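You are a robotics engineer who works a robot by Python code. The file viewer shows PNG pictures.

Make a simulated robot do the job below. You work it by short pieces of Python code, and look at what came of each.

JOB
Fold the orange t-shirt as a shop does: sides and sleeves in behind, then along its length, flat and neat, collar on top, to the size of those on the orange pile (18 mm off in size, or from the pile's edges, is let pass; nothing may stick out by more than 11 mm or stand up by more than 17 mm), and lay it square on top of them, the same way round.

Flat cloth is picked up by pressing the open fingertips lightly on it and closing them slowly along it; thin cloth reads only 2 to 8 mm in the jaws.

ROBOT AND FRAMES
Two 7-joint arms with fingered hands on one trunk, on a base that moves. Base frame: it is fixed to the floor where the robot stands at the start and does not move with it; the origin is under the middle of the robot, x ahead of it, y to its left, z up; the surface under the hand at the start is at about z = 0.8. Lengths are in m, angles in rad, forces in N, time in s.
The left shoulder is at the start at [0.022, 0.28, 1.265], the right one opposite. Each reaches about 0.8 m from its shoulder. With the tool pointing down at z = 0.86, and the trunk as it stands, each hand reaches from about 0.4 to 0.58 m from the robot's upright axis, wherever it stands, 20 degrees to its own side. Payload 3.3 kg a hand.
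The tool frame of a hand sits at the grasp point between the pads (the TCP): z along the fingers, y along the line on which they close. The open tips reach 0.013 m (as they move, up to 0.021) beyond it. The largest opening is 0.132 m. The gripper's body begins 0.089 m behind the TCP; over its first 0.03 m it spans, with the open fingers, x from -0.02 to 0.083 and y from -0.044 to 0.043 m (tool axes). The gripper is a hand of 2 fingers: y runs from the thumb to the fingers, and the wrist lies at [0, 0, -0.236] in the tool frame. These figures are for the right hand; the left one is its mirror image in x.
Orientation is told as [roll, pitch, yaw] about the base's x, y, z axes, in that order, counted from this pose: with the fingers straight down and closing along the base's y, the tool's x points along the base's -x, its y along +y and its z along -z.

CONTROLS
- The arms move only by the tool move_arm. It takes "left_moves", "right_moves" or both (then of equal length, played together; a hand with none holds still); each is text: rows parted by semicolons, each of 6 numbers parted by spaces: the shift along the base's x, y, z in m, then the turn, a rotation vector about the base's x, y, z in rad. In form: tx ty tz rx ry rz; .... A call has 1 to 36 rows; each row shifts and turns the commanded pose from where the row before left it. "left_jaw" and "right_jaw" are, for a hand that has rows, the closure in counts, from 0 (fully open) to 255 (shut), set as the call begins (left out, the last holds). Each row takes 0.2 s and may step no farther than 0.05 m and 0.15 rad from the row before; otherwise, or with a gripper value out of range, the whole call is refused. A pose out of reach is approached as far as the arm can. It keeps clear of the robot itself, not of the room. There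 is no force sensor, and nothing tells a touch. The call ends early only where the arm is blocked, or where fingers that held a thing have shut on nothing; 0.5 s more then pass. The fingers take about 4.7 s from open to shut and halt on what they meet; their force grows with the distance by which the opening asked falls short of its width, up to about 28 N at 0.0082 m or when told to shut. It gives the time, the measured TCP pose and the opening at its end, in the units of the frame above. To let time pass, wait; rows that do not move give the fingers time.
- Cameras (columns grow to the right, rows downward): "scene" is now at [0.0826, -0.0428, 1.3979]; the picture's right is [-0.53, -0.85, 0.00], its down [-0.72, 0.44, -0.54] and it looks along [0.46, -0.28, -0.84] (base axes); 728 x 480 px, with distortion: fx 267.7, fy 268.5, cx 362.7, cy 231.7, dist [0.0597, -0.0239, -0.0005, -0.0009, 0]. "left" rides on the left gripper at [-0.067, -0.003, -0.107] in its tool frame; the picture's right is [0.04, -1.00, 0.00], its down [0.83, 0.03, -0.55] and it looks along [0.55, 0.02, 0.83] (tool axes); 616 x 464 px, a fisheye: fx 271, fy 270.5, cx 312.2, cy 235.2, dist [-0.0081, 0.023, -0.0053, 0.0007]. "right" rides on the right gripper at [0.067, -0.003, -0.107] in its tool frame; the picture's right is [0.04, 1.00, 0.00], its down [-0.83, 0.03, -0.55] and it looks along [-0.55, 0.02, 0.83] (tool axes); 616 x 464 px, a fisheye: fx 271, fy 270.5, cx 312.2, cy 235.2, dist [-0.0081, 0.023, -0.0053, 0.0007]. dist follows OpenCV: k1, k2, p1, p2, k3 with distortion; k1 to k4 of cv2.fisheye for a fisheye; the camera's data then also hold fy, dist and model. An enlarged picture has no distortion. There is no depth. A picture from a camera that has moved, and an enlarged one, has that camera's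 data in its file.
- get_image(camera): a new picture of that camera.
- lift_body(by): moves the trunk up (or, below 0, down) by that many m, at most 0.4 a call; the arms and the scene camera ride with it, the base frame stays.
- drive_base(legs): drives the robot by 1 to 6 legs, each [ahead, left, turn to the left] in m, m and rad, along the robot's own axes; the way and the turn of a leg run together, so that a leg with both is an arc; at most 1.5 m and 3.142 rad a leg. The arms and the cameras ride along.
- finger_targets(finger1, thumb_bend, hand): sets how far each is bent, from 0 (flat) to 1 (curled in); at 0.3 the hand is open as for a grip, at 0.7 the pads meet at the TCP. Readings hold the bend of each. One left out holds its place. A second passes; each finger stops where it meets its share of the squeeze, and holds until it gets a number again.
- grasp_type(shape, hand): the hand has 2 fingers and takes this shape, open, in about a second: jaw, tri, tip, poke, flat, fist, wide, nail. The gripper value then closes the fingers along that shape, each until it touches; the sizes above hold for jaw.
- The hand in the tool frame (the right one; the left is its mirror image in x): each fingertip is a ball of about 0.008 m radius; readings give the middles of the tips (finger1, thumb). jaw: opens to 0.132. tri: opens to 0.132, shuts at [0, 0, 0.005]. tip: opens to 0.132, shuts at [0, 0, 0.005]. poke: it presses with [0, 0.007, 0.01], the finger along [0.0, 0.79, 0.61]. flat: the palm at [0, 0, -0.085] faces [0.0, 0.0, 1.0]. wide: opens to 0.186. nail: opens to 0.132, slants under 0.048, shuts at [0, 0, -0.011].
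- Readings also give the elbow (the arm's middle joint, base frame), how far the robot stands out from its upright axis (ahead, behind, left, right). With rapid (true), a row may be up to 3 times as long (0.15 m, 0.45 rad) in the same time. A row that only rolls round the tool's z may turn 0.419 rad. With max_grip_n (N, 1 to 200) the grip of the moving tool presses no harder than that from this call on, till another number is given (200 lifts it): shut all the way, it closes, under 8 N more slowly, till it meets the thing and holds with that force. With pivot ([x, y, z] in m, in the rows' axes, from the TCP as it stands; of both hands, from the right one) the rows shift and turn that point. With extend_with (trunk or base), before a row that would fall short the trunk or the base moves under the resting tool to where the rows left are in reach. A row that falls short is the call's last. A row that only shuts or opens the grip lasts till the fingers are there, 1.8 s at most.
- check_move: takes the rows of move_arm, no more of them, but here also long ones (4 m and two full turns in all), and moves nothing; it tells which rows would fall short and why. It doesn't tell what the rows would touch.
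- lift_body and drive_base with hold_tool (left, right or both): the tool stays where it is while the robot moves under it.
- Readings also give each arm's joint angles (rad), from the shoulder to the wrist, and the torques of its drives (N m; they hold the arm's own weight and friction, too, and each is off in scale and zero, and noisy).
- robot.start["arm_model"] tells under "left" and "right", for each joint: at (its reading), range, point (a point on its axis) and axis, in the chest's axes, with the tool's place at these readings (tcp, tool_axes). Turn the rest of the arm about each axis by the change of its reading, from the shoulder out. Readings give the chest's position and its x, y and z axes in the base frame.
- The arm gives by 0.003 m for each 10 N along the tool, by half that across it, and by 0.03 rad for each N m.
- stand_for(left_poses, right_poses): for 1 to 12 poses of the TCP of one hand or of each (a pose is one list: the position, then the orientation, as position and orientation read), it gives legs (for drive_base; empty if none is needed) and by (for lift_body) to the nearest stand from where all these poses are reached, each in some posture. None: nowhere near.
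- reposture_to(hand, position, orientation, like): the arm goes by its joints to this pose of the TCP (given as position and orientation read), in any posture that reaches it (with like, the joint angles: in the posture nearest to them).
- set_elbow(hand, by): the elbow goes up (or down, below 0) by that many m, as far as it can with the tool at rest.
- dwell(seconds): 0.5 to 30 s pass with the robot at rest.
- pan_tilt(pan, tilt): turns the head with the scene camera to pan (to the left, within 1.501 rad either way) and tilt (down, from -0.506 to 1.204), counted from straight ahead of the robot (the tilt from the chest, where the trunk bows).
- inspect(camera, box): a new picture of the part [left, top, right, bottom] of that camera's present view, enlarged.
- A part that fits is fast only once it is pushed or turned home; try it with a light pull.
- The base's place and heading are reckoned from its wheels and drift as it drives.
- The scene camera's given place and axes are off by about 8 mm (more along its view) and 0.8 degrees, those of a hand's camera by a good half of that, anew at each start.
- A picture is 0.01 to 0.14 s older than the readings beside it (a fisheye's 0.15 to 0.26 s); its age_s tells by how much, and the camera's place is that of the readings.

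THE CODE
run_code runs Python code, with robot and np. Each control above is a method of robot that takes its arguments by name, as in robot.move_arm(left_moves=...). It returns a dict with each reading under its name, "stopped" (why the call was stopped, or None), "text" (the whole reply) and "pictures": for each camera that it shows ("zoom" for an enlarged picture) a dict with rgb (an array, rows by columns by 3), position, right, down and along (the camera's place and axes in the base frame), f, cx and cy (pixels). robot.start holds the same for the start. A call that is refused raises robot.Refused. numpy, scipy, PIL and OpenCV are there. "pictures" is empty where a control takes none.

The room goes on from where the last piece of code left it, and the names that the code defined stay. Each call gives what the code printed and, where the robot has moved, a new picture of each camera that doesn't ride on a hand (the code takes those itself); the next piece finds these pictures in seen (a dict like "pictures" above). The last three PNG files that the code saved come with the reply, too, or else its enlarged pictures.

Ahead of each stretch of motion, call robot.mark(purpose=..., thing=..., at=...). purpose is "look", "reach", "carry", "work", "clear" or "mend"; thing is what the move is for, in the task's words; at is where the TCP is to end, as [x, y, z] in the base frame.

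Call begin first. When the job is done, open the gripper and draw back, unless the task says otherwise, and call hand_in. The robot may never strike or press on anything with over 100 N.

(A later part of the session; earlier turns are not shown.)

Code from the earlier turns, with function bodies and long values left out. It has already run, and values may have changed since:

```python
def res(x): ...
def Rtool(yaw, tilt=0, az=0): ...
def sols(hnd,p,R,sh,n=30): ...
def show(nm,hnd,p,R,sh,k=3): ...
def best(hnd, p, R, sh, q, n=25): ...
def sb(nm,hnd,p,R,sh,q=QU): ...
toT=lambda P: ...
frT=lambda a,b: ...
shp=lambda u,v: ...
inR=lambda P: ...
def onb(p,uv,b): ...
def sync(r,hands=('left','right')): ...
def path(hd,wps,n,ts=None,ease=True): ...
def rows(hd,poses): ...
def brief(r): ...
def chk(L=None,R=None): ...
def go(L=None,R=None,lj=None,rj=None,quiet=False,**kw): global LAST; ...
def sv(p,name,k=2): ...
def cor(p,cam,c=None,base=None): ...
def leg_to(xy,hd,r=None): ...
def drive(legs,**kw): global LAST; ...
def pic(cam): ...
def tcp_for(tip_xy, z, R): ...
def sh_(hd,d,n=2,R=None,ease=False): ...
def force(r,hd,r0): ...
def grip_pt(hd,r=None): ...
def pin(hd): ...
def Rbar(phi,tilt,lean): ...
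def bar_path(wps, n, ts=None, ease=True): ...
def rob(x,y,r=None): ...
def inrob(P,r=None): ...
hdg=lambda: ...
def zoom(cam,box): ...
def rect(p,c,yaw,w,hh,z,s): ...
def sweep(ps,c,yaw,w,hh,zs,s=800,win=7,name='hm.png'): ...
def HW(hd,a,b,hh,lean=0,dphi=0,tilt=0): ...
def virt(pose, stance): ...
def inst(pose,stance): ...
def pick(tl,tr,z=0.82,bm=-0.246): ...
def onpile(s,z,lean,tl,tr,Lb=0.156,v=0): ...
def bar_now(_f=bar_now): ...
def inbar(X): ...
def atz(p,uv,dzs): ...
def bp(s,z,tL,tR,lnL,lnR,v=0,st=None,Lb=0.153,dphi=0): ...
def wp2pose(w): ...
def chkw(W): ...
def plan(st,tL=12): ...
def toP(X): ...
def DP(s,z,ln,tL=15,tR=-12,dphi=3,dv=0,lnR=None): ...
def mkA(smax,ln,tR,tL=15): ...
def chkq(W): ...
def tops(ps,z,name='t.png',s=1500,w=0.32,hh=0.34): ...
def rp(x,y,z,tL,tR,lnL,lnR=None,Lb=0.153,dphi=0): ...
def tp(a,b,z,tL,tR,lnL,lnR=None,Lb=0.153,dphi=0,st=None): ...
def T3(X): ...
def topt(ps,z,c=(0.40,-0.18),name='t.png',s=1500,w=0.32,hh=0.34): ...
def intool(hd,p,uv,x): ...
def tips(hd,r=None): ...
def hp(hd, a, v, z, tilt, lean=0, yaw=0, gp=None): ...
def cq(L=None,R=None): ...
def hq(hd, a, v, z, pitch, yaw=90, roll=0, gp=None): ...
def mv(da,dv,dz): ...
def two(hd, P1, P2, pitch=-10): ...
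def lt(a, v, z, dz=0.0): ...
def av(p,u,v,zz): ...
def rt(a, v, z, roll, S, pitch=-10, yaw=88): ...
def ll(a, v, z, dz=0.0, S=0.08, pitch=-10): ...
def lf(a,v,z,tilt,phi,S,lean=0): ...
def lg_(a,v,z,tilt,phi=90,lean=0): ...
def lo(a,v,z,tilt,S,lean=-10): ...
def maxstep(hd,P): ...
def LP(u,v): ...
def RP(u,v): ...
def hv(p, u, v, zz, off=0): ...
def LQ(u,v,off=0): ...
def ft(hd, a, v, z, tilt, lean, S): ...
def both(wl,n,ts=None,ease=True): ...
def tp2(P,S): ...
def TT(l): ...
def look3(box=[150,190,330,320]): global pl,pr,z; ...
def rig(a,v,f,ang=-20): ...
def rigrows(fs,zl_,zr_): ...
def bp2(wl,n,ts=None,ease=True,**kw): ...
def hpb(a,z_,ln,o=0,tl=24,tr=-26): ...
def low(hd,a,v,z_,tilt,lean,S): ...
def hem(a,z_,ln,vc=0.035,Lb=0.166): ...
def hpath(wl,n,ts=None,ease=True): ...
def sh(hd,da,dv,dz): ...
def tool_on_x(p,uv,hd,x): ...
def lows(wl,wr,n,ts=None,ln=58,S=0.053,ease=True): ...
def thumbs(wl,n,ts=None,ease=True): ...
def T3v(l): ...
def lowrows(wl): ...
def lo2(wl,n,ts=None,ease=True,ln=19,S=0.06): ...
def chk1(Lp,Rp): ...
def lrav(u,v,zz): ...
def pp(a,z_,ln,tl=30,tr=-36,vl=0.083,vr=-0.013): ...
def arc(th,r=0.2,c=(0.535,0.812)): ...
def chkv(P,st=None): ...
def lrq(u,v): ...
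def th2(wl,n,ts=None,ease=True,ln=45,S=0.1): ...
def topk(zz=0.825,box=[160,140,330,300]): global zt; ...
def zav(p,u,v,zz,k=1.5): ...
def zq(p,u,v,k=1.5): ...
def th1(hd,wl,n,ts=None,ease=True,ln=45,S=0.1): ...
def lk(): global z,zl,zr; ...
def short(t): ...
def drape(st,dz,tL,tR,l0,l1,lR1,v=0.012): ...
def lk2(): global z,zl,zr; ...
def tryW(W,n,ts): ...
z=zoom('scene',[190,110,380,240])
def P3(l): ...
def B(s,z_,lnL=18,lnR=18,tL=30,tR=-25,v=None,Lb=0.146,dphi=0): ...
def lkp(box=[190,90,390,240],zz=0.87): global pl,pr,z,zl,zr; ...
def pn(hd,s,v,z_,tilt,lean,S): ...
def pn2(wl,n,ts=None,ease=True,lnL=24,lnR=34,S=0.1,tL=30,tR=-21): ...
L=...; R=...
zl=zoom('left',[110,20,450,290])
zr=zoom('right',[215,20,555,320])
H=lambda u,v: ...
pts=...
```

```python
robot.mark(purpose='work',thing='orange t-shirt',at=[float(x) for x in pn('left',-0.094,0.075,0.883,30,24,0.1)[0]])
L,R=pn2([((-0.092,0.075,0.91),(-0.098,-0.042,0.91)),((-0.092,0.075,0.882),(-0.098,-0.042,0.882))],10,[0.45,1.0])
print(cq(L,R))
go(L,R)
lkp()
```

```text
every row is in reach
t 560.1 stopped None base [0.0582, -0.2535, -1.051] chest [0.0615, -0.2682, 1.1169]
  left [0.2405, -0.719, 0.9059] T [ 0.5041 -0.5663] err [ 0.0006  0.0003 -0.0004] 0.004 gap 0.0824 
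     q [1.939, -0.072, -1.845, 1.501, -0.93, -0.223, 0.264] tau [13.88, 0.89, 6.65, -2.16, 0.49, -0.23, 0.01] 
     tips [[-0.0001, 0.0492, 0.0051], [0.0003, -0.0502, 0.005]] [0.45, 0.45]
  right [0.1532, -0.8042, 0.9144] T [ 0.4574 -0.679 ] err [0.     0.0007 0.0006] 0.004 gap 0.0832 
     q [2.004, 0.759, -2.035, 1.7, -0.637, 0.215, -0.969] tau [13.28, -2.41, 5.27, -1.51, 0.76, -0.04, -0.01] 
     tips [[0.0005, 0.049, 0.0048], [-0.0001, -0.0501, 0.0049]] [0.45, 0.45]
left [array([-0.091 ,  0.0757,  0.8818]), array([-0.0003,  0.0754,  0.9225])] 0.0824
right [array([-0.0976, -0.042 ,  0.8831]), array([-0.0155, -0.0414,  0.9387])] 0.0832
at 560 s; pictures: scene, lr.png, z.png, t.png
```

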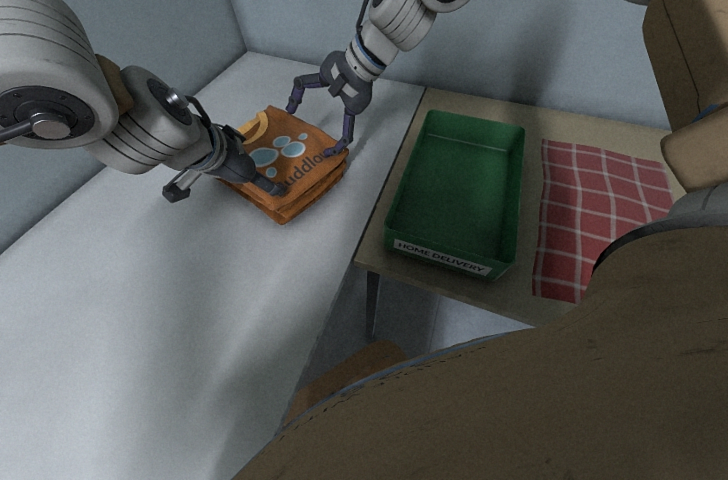

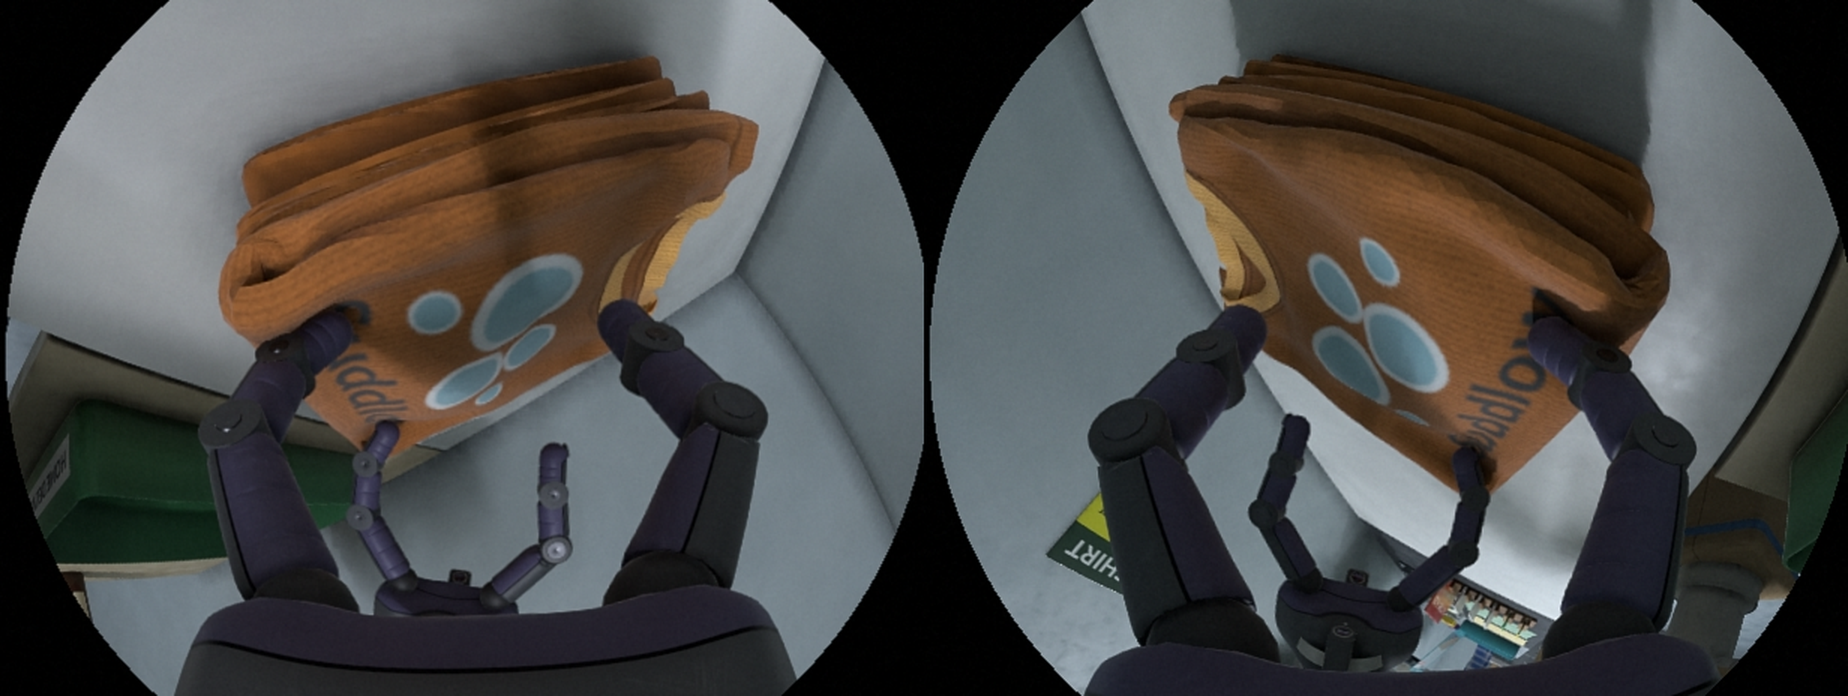

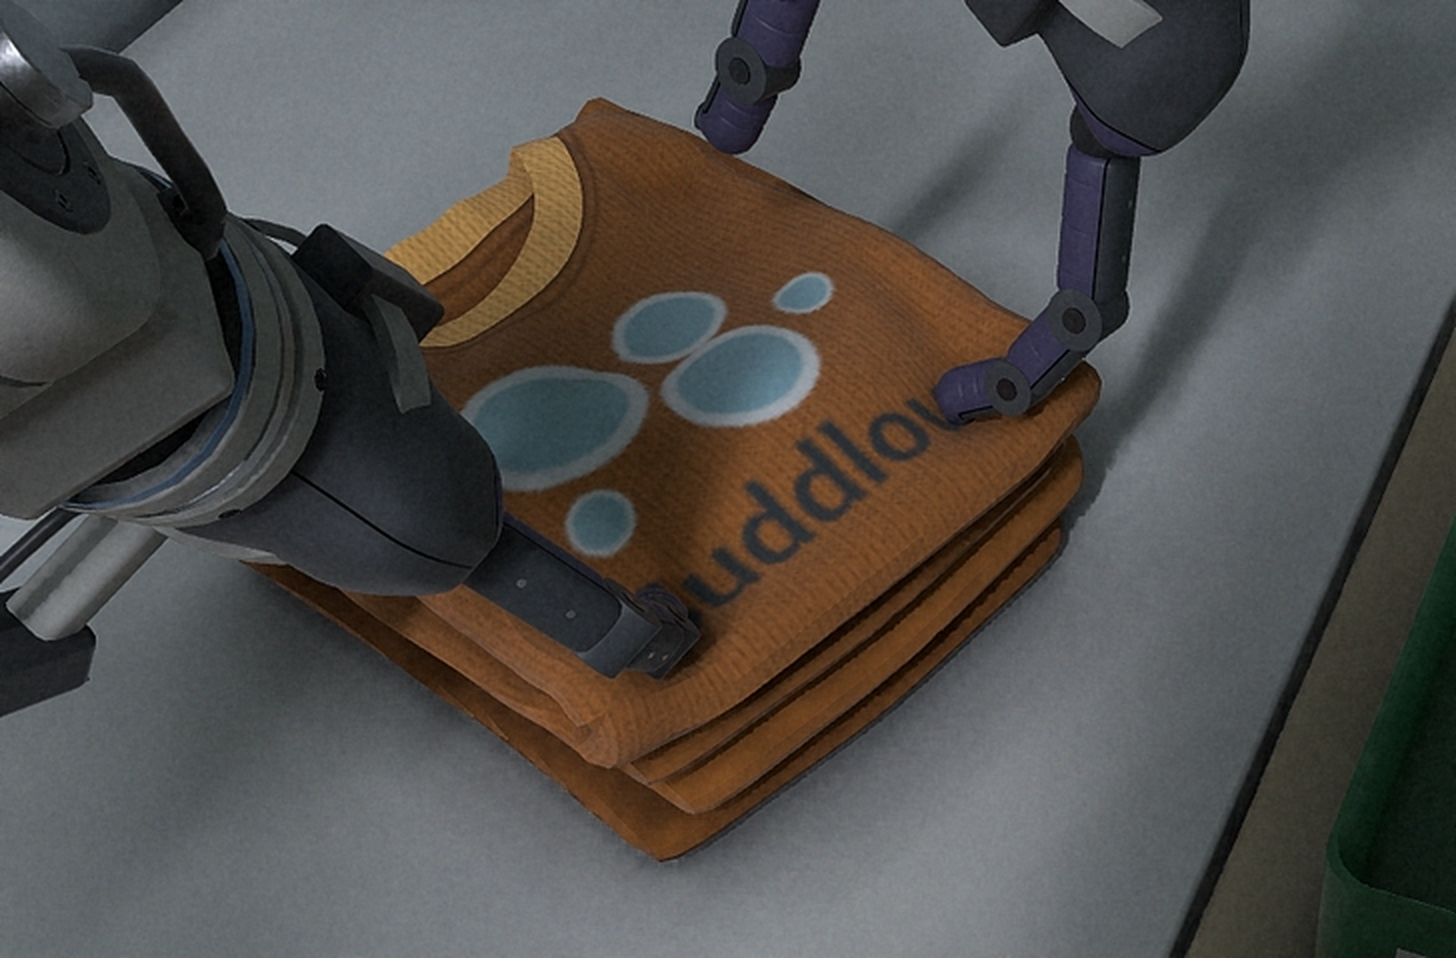

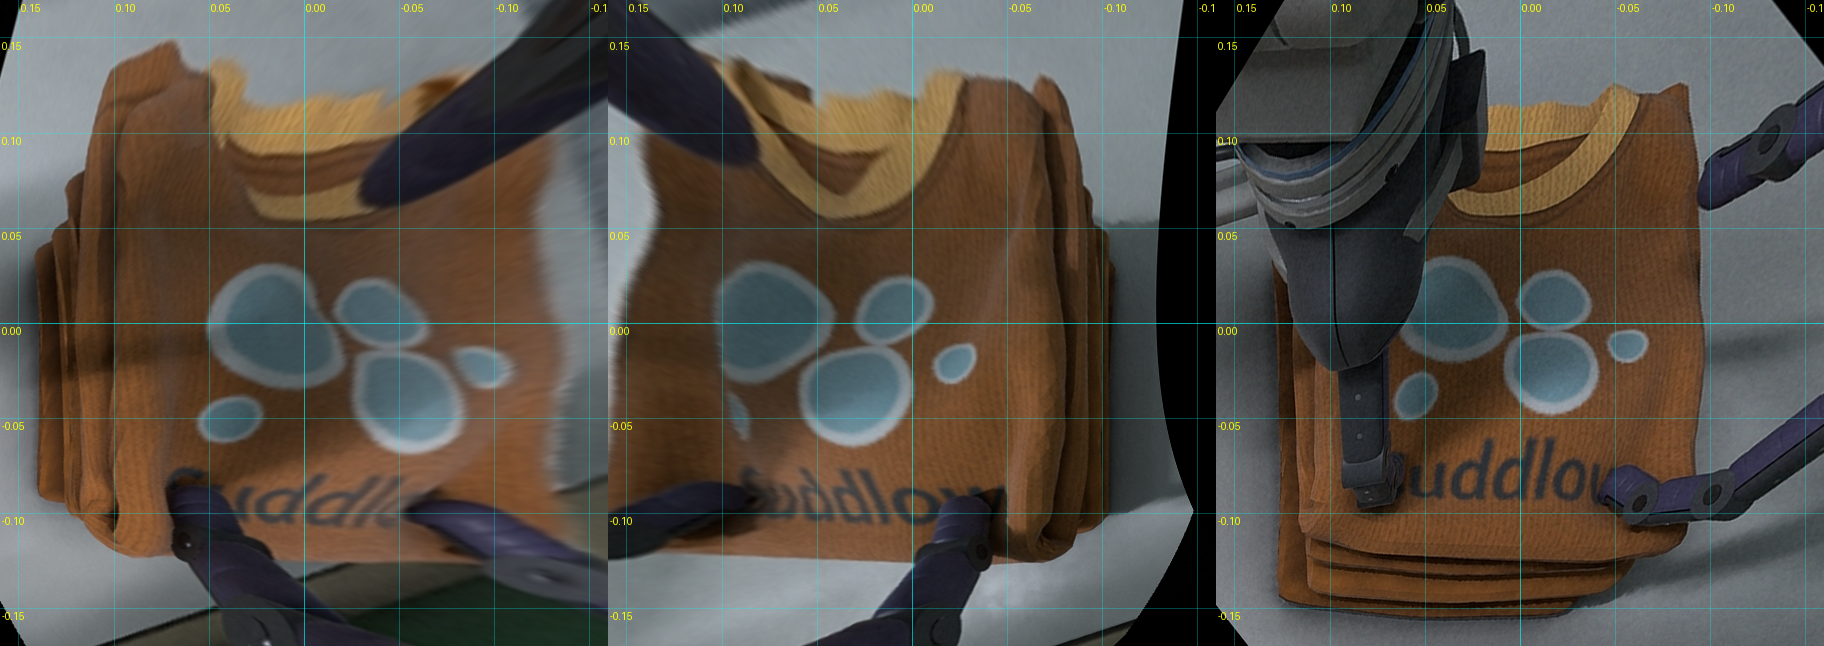

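```python
robot.mark(purpose='clear',thing='orange t-shirt',at=[float(x) for x in pn('left',-0.10,0.085,0.95,30,24,0.1)[0]])
L,R=pn2([((-0.093,0.075,0.91),(-0.099,-0.042,0.91)),((-0.115,0.09,0.95),(-0.12,-0.055,0.95))],8,[0.55,1.0])
print(cq(L,R))
go(L,R)
lkp()
zl=zoom('left',[170,20,450,290]); zr=zoom('right',[215,20,495,290])
sv(zl,'zl.png',2); sv(zr,'zr.png',2); sv(z,'z.png',2)
```

```text
every row is in reach
t 562.3 stopped None base [0.0582, -0.2535, -1.051] chest [0.0614, -0.2681, 1.1179]
  left [0.233, -0.6932, 0.9744] T [ 0.4871 -0.5455] err [ 0.001  -0.0002  0.0001] 0.004 gap 0.0824 
     q [2.086, -0.028, -1.717, 1.613, -1.072, -0.133, 0.37] tau [13.17, 1.81, 6.77, -2.21, 0.44, -0.25, 0.07] 
     tips [[-0.0001, 0.0492, 0.0051], [0.0003, -0.0502, 0.005]] [0.45, 0.45]
  right [0.1285, -0.7999, 0.982] T [ 0.433  -0.6847] err [0.0005 0.0007 0.0002] 0.005 gap 0.0832 
     q [2.185, 0.824, -2.018, 1.749, -0.757, 0.333, -0.929] tau [11.98, -2.92, 5.24, -1.95, 0.93, -0.06, -0.04] 
     tips [[0.0005, 0.049, 0.0048], [-0.0001, -0.0501, 0.0049]] [0.45, 0.45]
left [array([-0.1133,  0.0906,  0.9503]), array([-0.0226,  0.0903,  0.991 ])] 0.0824
right [array([-0.1192, -0.0547,  0.9507]), array([-0.0371, -0.0541,  1.0063])] 0.0832
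at 562 s; pictures: scene, zl.png, zr.png, z.png
```

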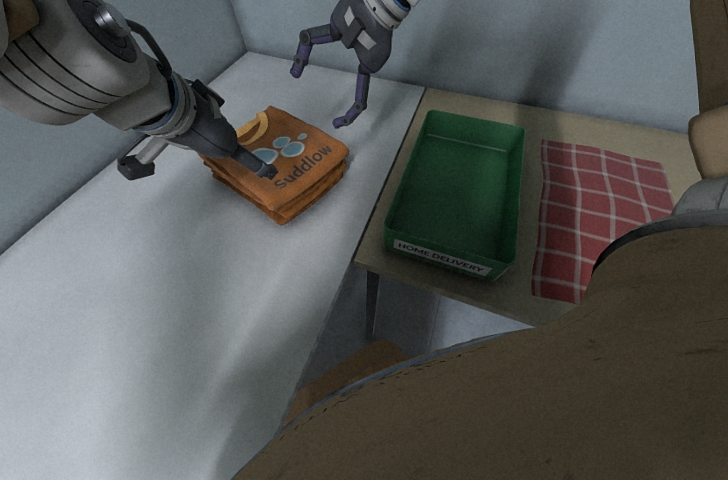

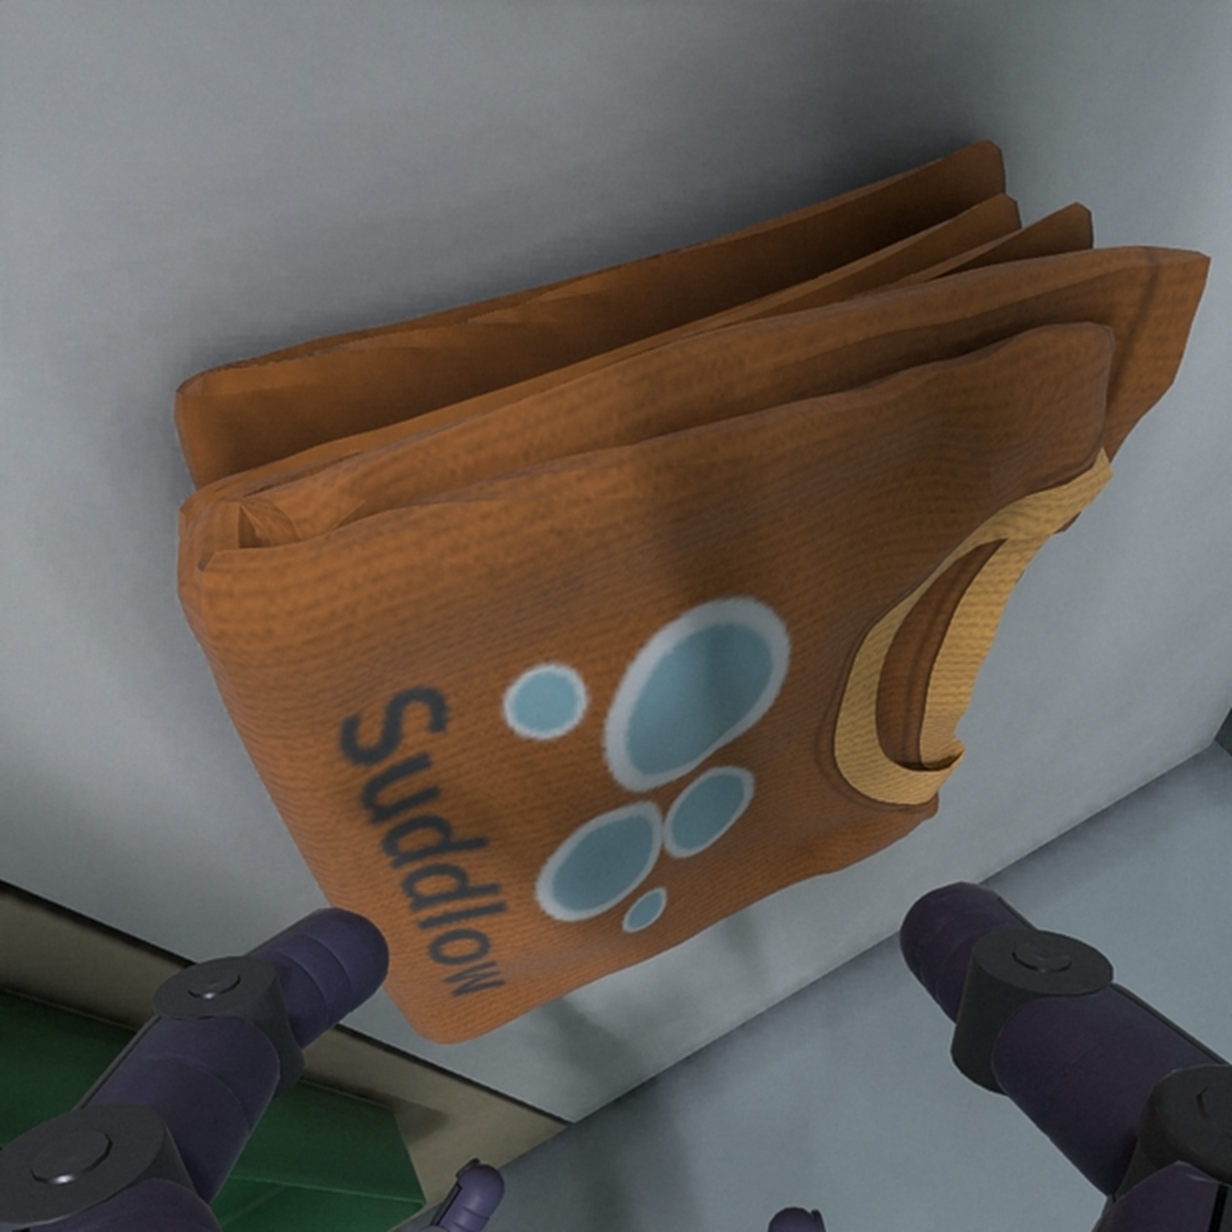

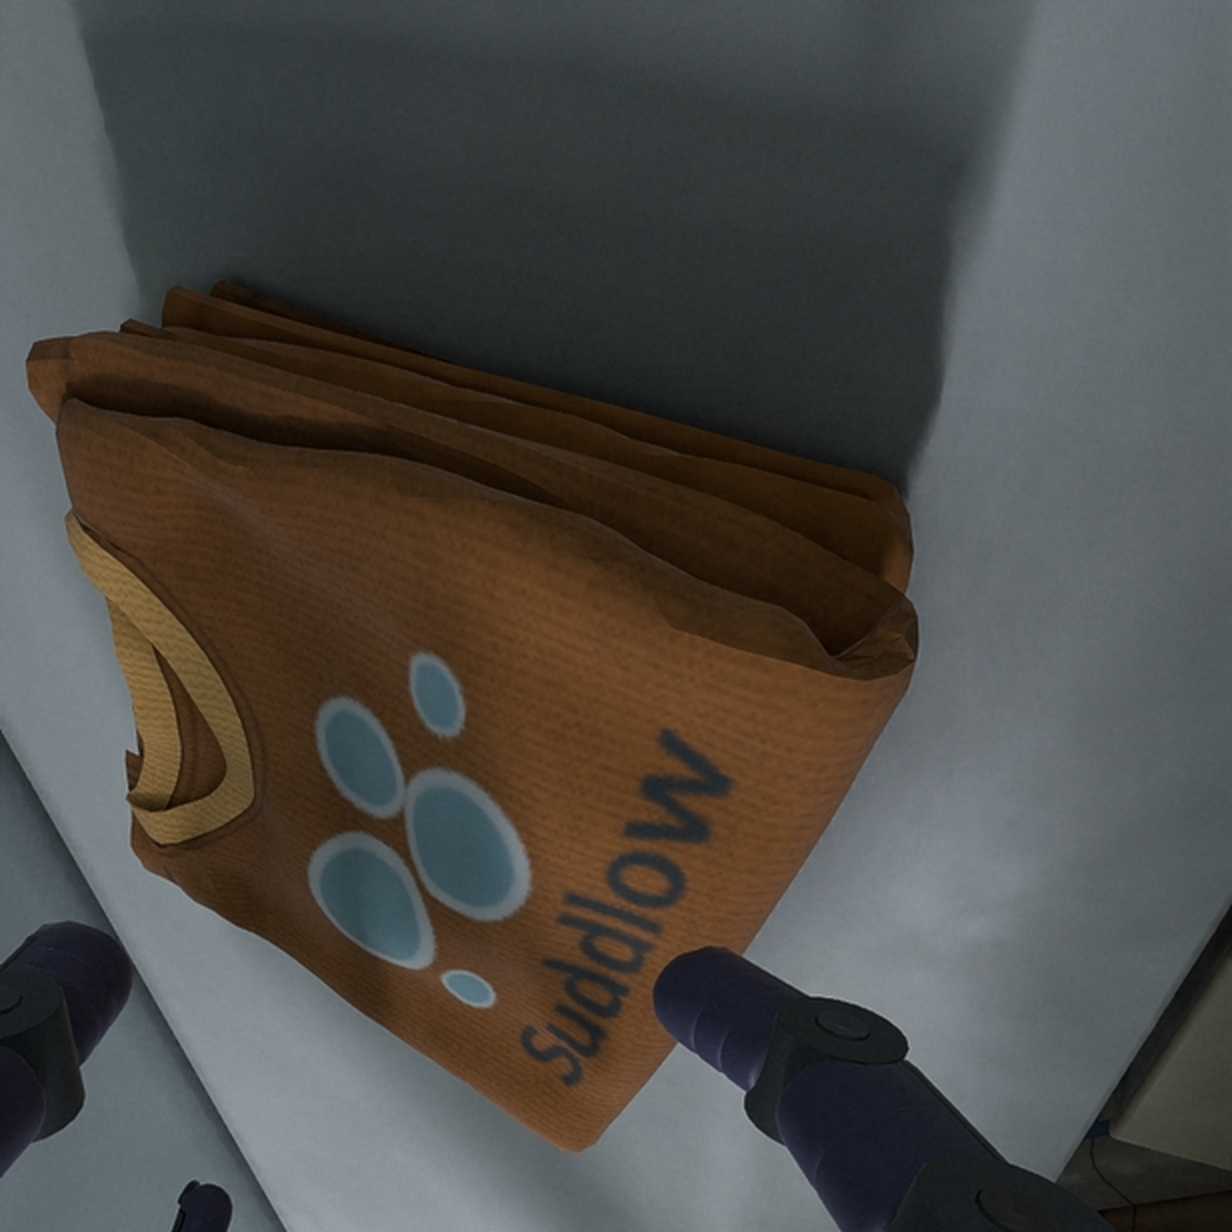

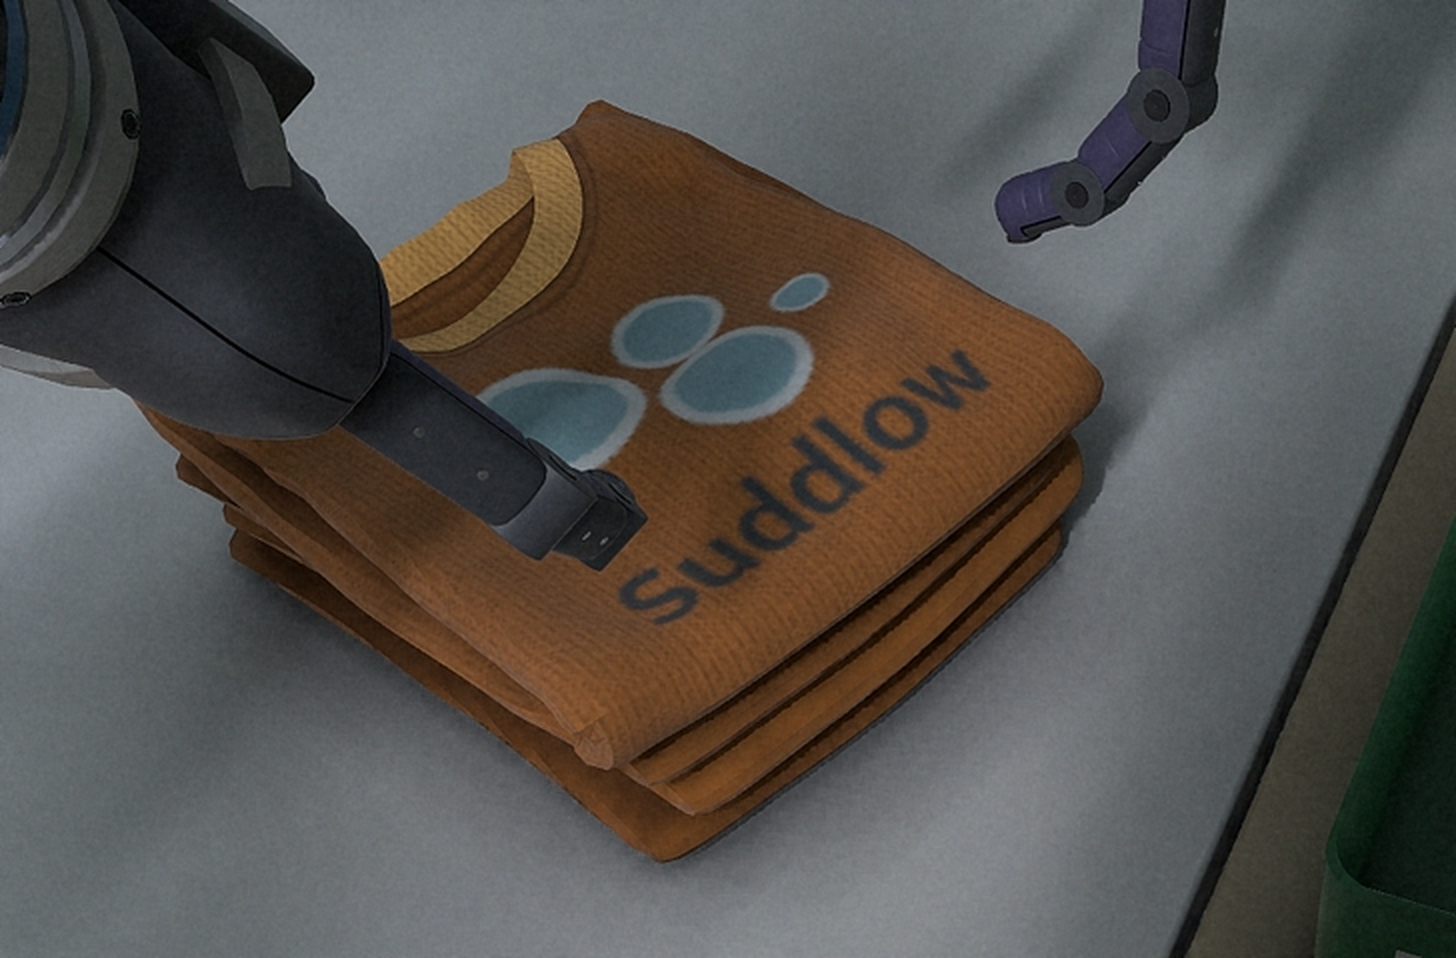

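```python
pts={'dot L':[(zl,H(545,701)),(zr,H(469,988))],
'dot R':[(zl,H(645,909)),(zr,H(437,695)),(z,H(800,292))],
'mid bubble':[(zl,H(709,812)),(zr,H(359,757)),(z,H(667,331))],
'low bubble':[(zl,H(599,860)),(zr,H(467,844)),(z,H(737,375))],
'S bottom-left':[(zl,H(348,719)),(zr,H(566,1083)),(z,H(656,620))],
'w top right':[(zl,H(500,985)),(zr,H(666,736)),(z,H(960,351))],
'l top':[(zl,H(506,908)),(zr,H(568,901)),(z,H(825,426))],
'collar tip R':[(zl,H(962,744)),(zr,H(68,520)),(z,H(516,149))],
'collar tip L':[(zl,H(1113,473)),(zr,H(128,799))],
'hem R':[(zr,H(34,343)),(z,H(603,100))],
'fold L nose':[(zl,H(181,515)),(z,H(583,760))],
'fold R nose':[(zr,H(917,625)),(z,H(1103,383))],
}
for k,l in pts.items(): print(k,P3(l))
tops([zl,zr,z],0.885,s=1900)
```

```text
dot L [-0.0542  0.061   0.885   0.0009]
dot R [-0.0306 -0.0418  0.8885  0.0014]
mid bubble [-0.0042 -0.0085  0.8829  0.001 ]
low bubble [-0.0455 -0.0021  0.8897  0.002 ]
S bottom-left [-0.0974  0.0785  0.8885  0.0016]
w top right [-0.0872 -0.0537  0.8874  0.001 ]
l top [-0.0792 -0.0027  0.8913  0.002 ]
collar tip R [ 0.1113 -0.0412  0.8777  0.0023]
collar tip L [0.1135 0.0647 0.8817 0.0009]
hem R [ 0.1128 -0.0828  0.8749  0.0023]
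fold L nose [-0.1084  0.1196  0.8782  0.    ]
fold R nose [-0.1196 -0.0825  0.873   0.001 ]
at 562 s; pictures: t.png
```

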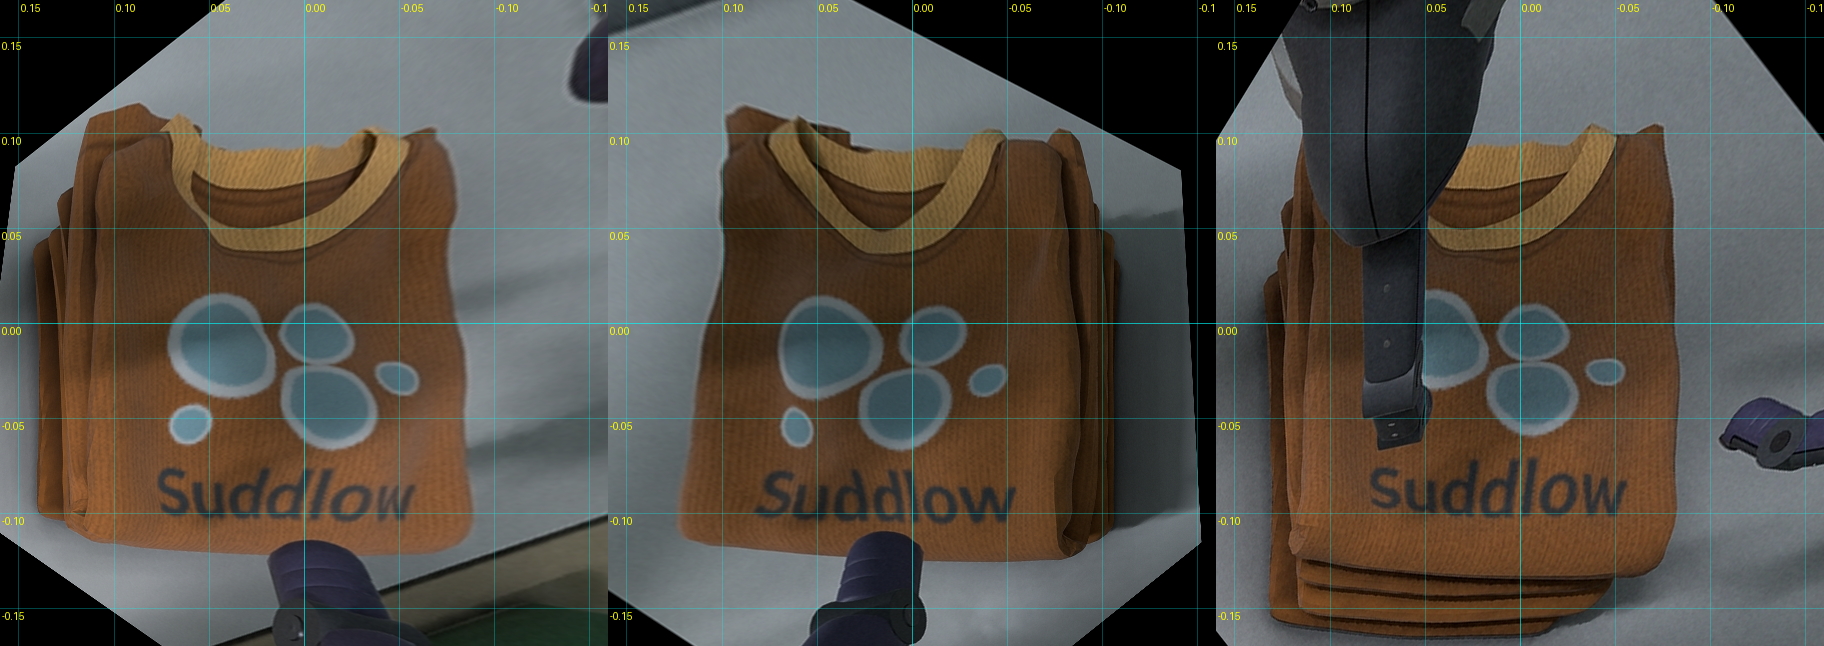

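```python
robot.mark(purpose='clear',thing='orange t-shirt',at=[float(x) for x in pn('left',-0.18,0.26,1.03,30,24,0.1)[0]])
L,R=pn2([((-0.18,0.26,1.03),(-0.20,-0.10,1.03))],10)
c=cq(L,R);print(c)
print(L[-1][0],R[-1][0])
```

```text
every row is in reach
[ 0.292  -0.5212  1.0543] [ 0.0378 -0.7834  1.0618]
at 562 s; pictures: scene
```

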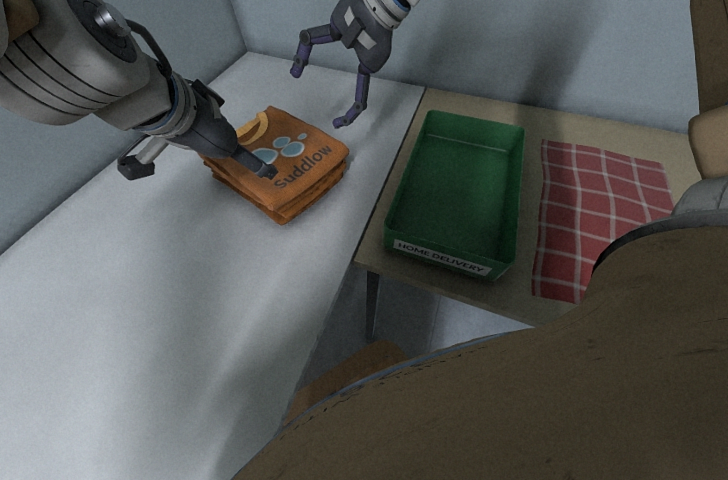

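```python
go(L,R,lj=0,rj=0)
lkp(zz=0.882)
```

```text
t 565.0 stopped None base [0.0582, -0.2535, -1.051] chest [0.0613, -0.267, 1.1171]
  left [0.2936, -0.5206, 1.0542] T [ 0.4748 -0.363 ] err [ 0.0016  0.0006 -0.0001] 0.004 gap 0.1312 
     q [2.375, 0.452, -1.449, 2.372, -1.257, 0.12, 0.763] tau [10.14, -0.08, 5.6, -3.1, 0.04, -0.32, -0.02] 
     tips [[0.0003, 0.0737, 0.0043], [-0.0003, -0.0734, 0.0051]] [0.3, 0.31]
  right [0.0375, -0.7831, 1.062] T [ 0.3427 -0.7051] err [-0.0003  0.0003  0.0002] 0.005 gap 0.132 
     q [2.471, 1.045, -1.986, 1.826, -1.038, 0.548, -1.012] tau [10.0, -7.23, 5.39, -1.51, 0.81, -0.1, 0.02] 
     tips [[-0.0002, 0.0751, 0.005], [0.0005, -0.0741, 0.0046]] [0.3, 0.3]
left [array([-0.2011,  0.2616,  1.021 ]), array([-0.0664,  0.2617,  1.0799])] 0.1312
right [array([-0.2212, -0.0998,  1.0162]), array([-0.0976, -0.1006,  1.0997])] 0.132
at 565 s; pictures: scene, lr.png, z.png, t.png
```

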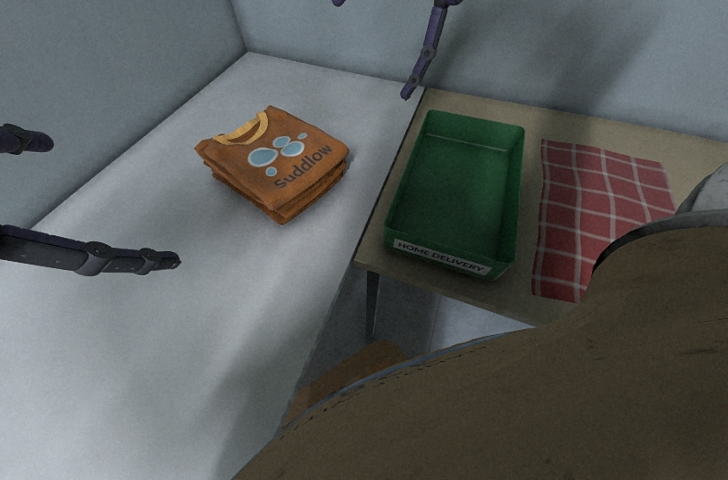

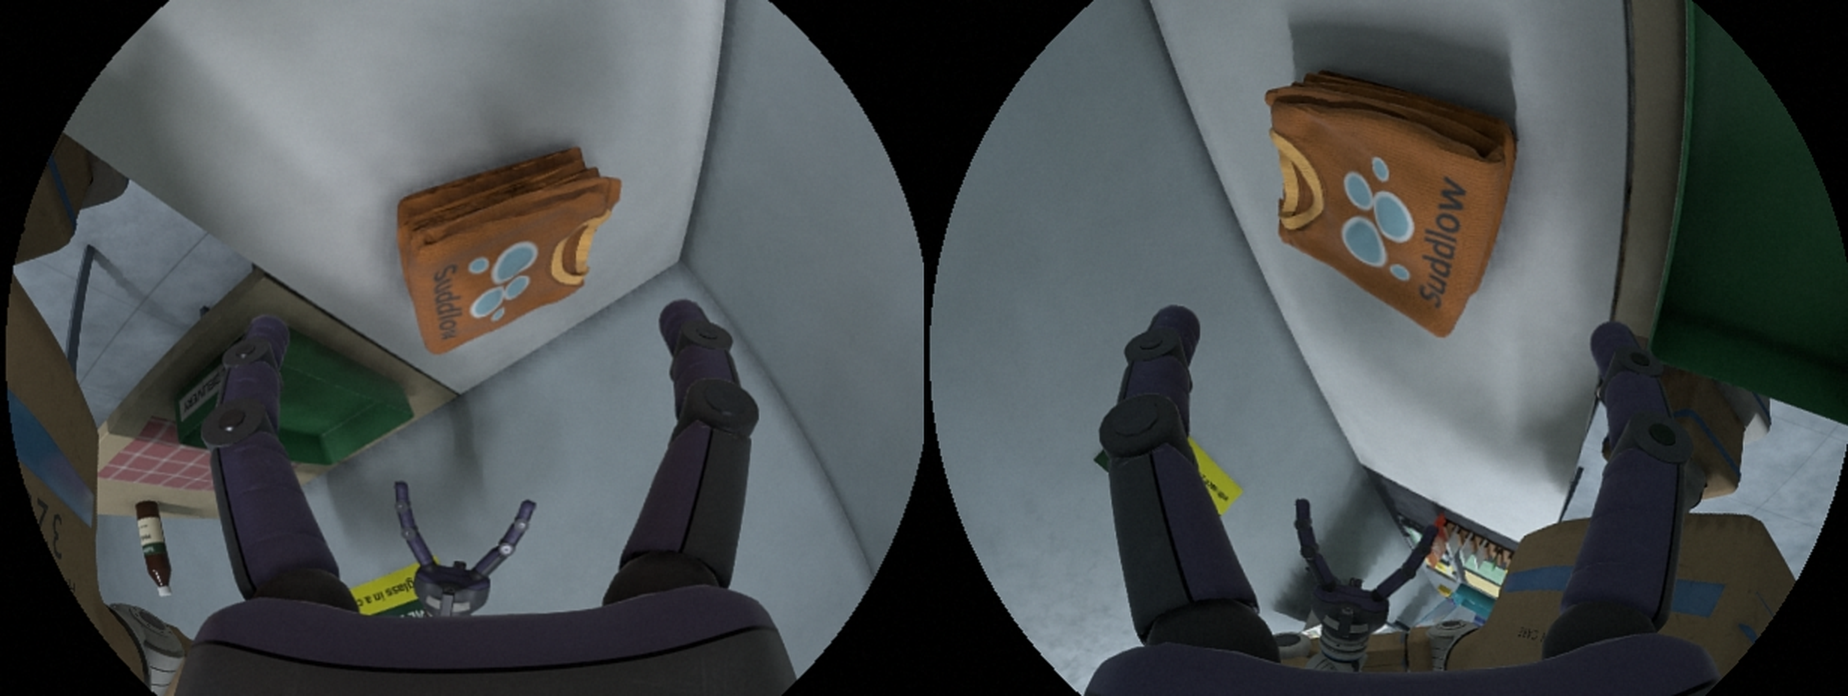

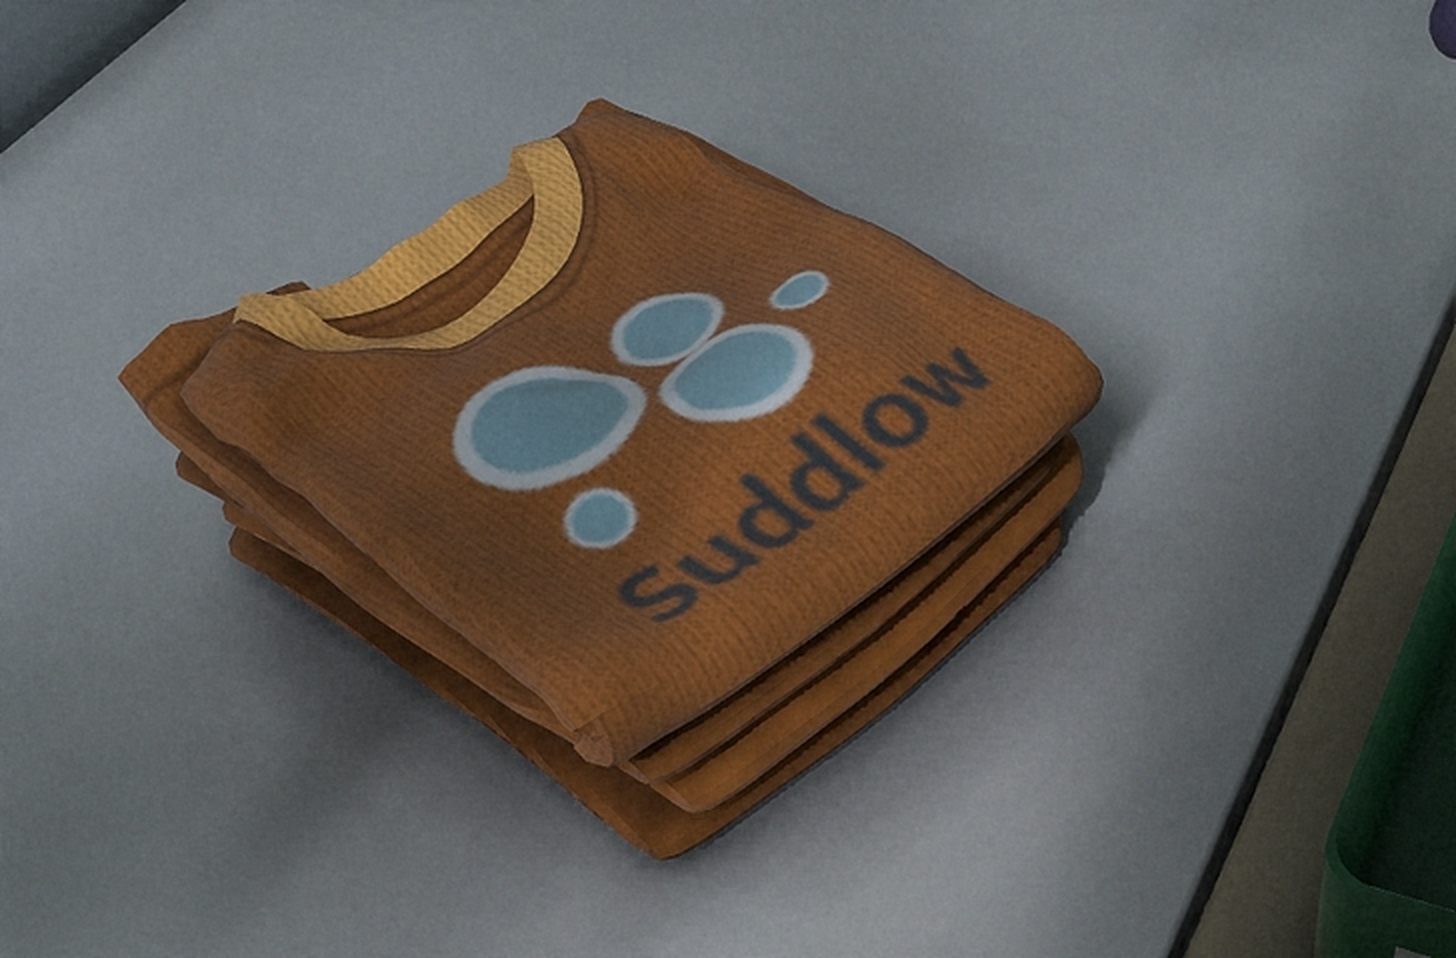

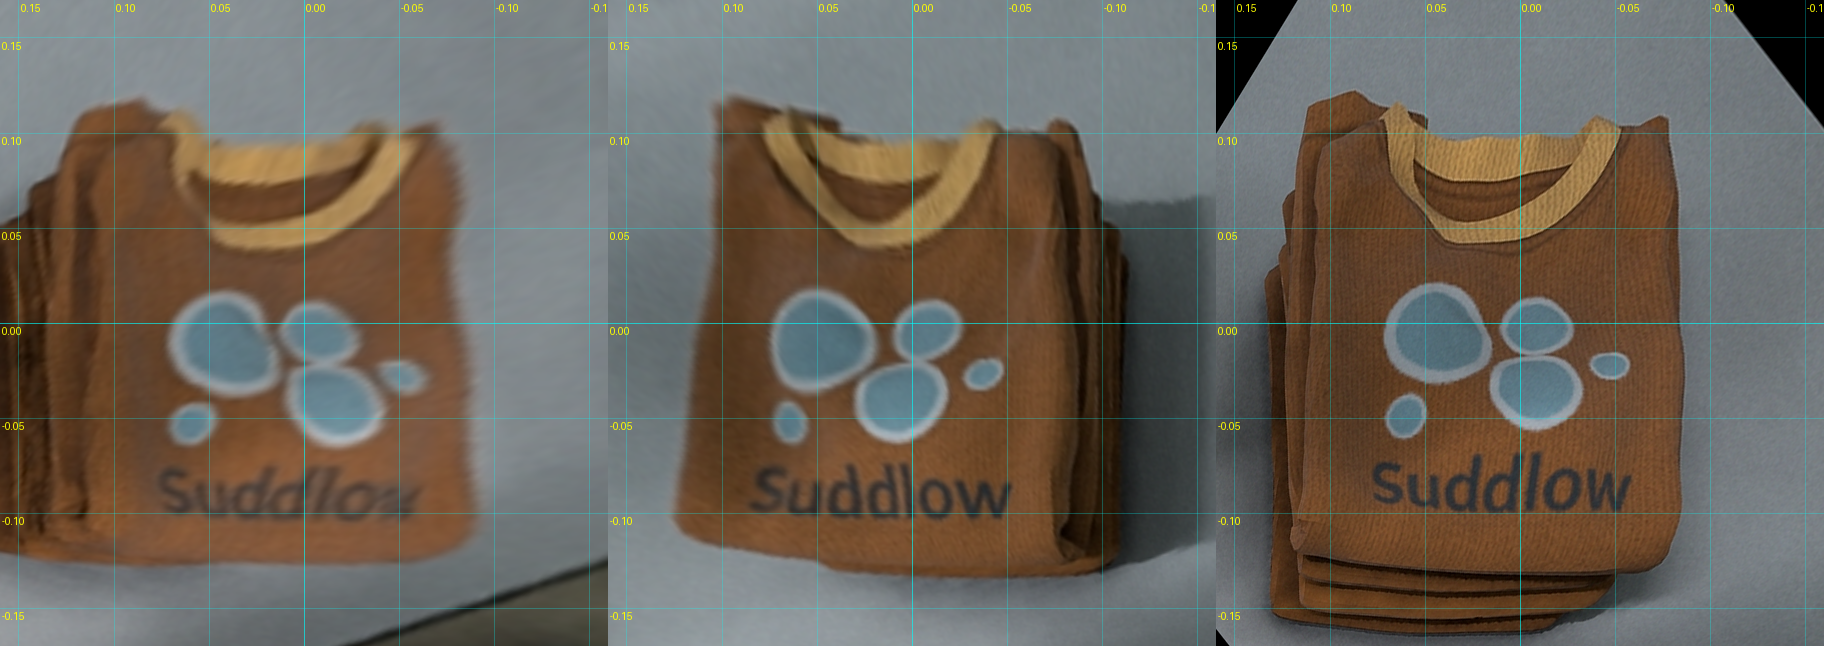

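```python
pts={'hem L corner':[(zl,H(1209,258)),(z,H(119,377))],
'hem L peak':[(zl,H(1172,383)),(z,H(171,324))],
'collar tip L':[(zl,H(1113,473)),(z,H(242,294))],
'shoulder L':[(zl,H(1110,330)),(z,H(183,392))],
'neck L':[(zl,H(1100,450)),(z,H(235,320))],
'flap inner':[(zl,H(1074,522)),(z,H(302,283))],
}
for k,l in pts.items(): print(k,P3(l))
z3=zoom('scene',[185,95,285,175]); sv(z3,'z3.png',2)
zl2=zoom('left',[350,85,450,205]); sv(zl2,'zl2.png',2)
zr2=zoom('right',[200,45,310,185]); sv(zr2,'zr2.png',2)
```

```text
hem L corner [0.1089 0.1125 0.8846 0.0004]
hem L peak [0.1101 0.0904 0.8897 0.0005]
collar tip L [0.1128 0.0657 0.8841 0.0006]
shoulder L [0.0865 0.1047 0.8856 0.0004]
neck L [0.1017 0.0753 0.8855 0.0007]
flap inner [0.1186 0.0447 0.8739 0.0004]
at 565 s; pictures: z3.png, zl2.png, zr2.png
```

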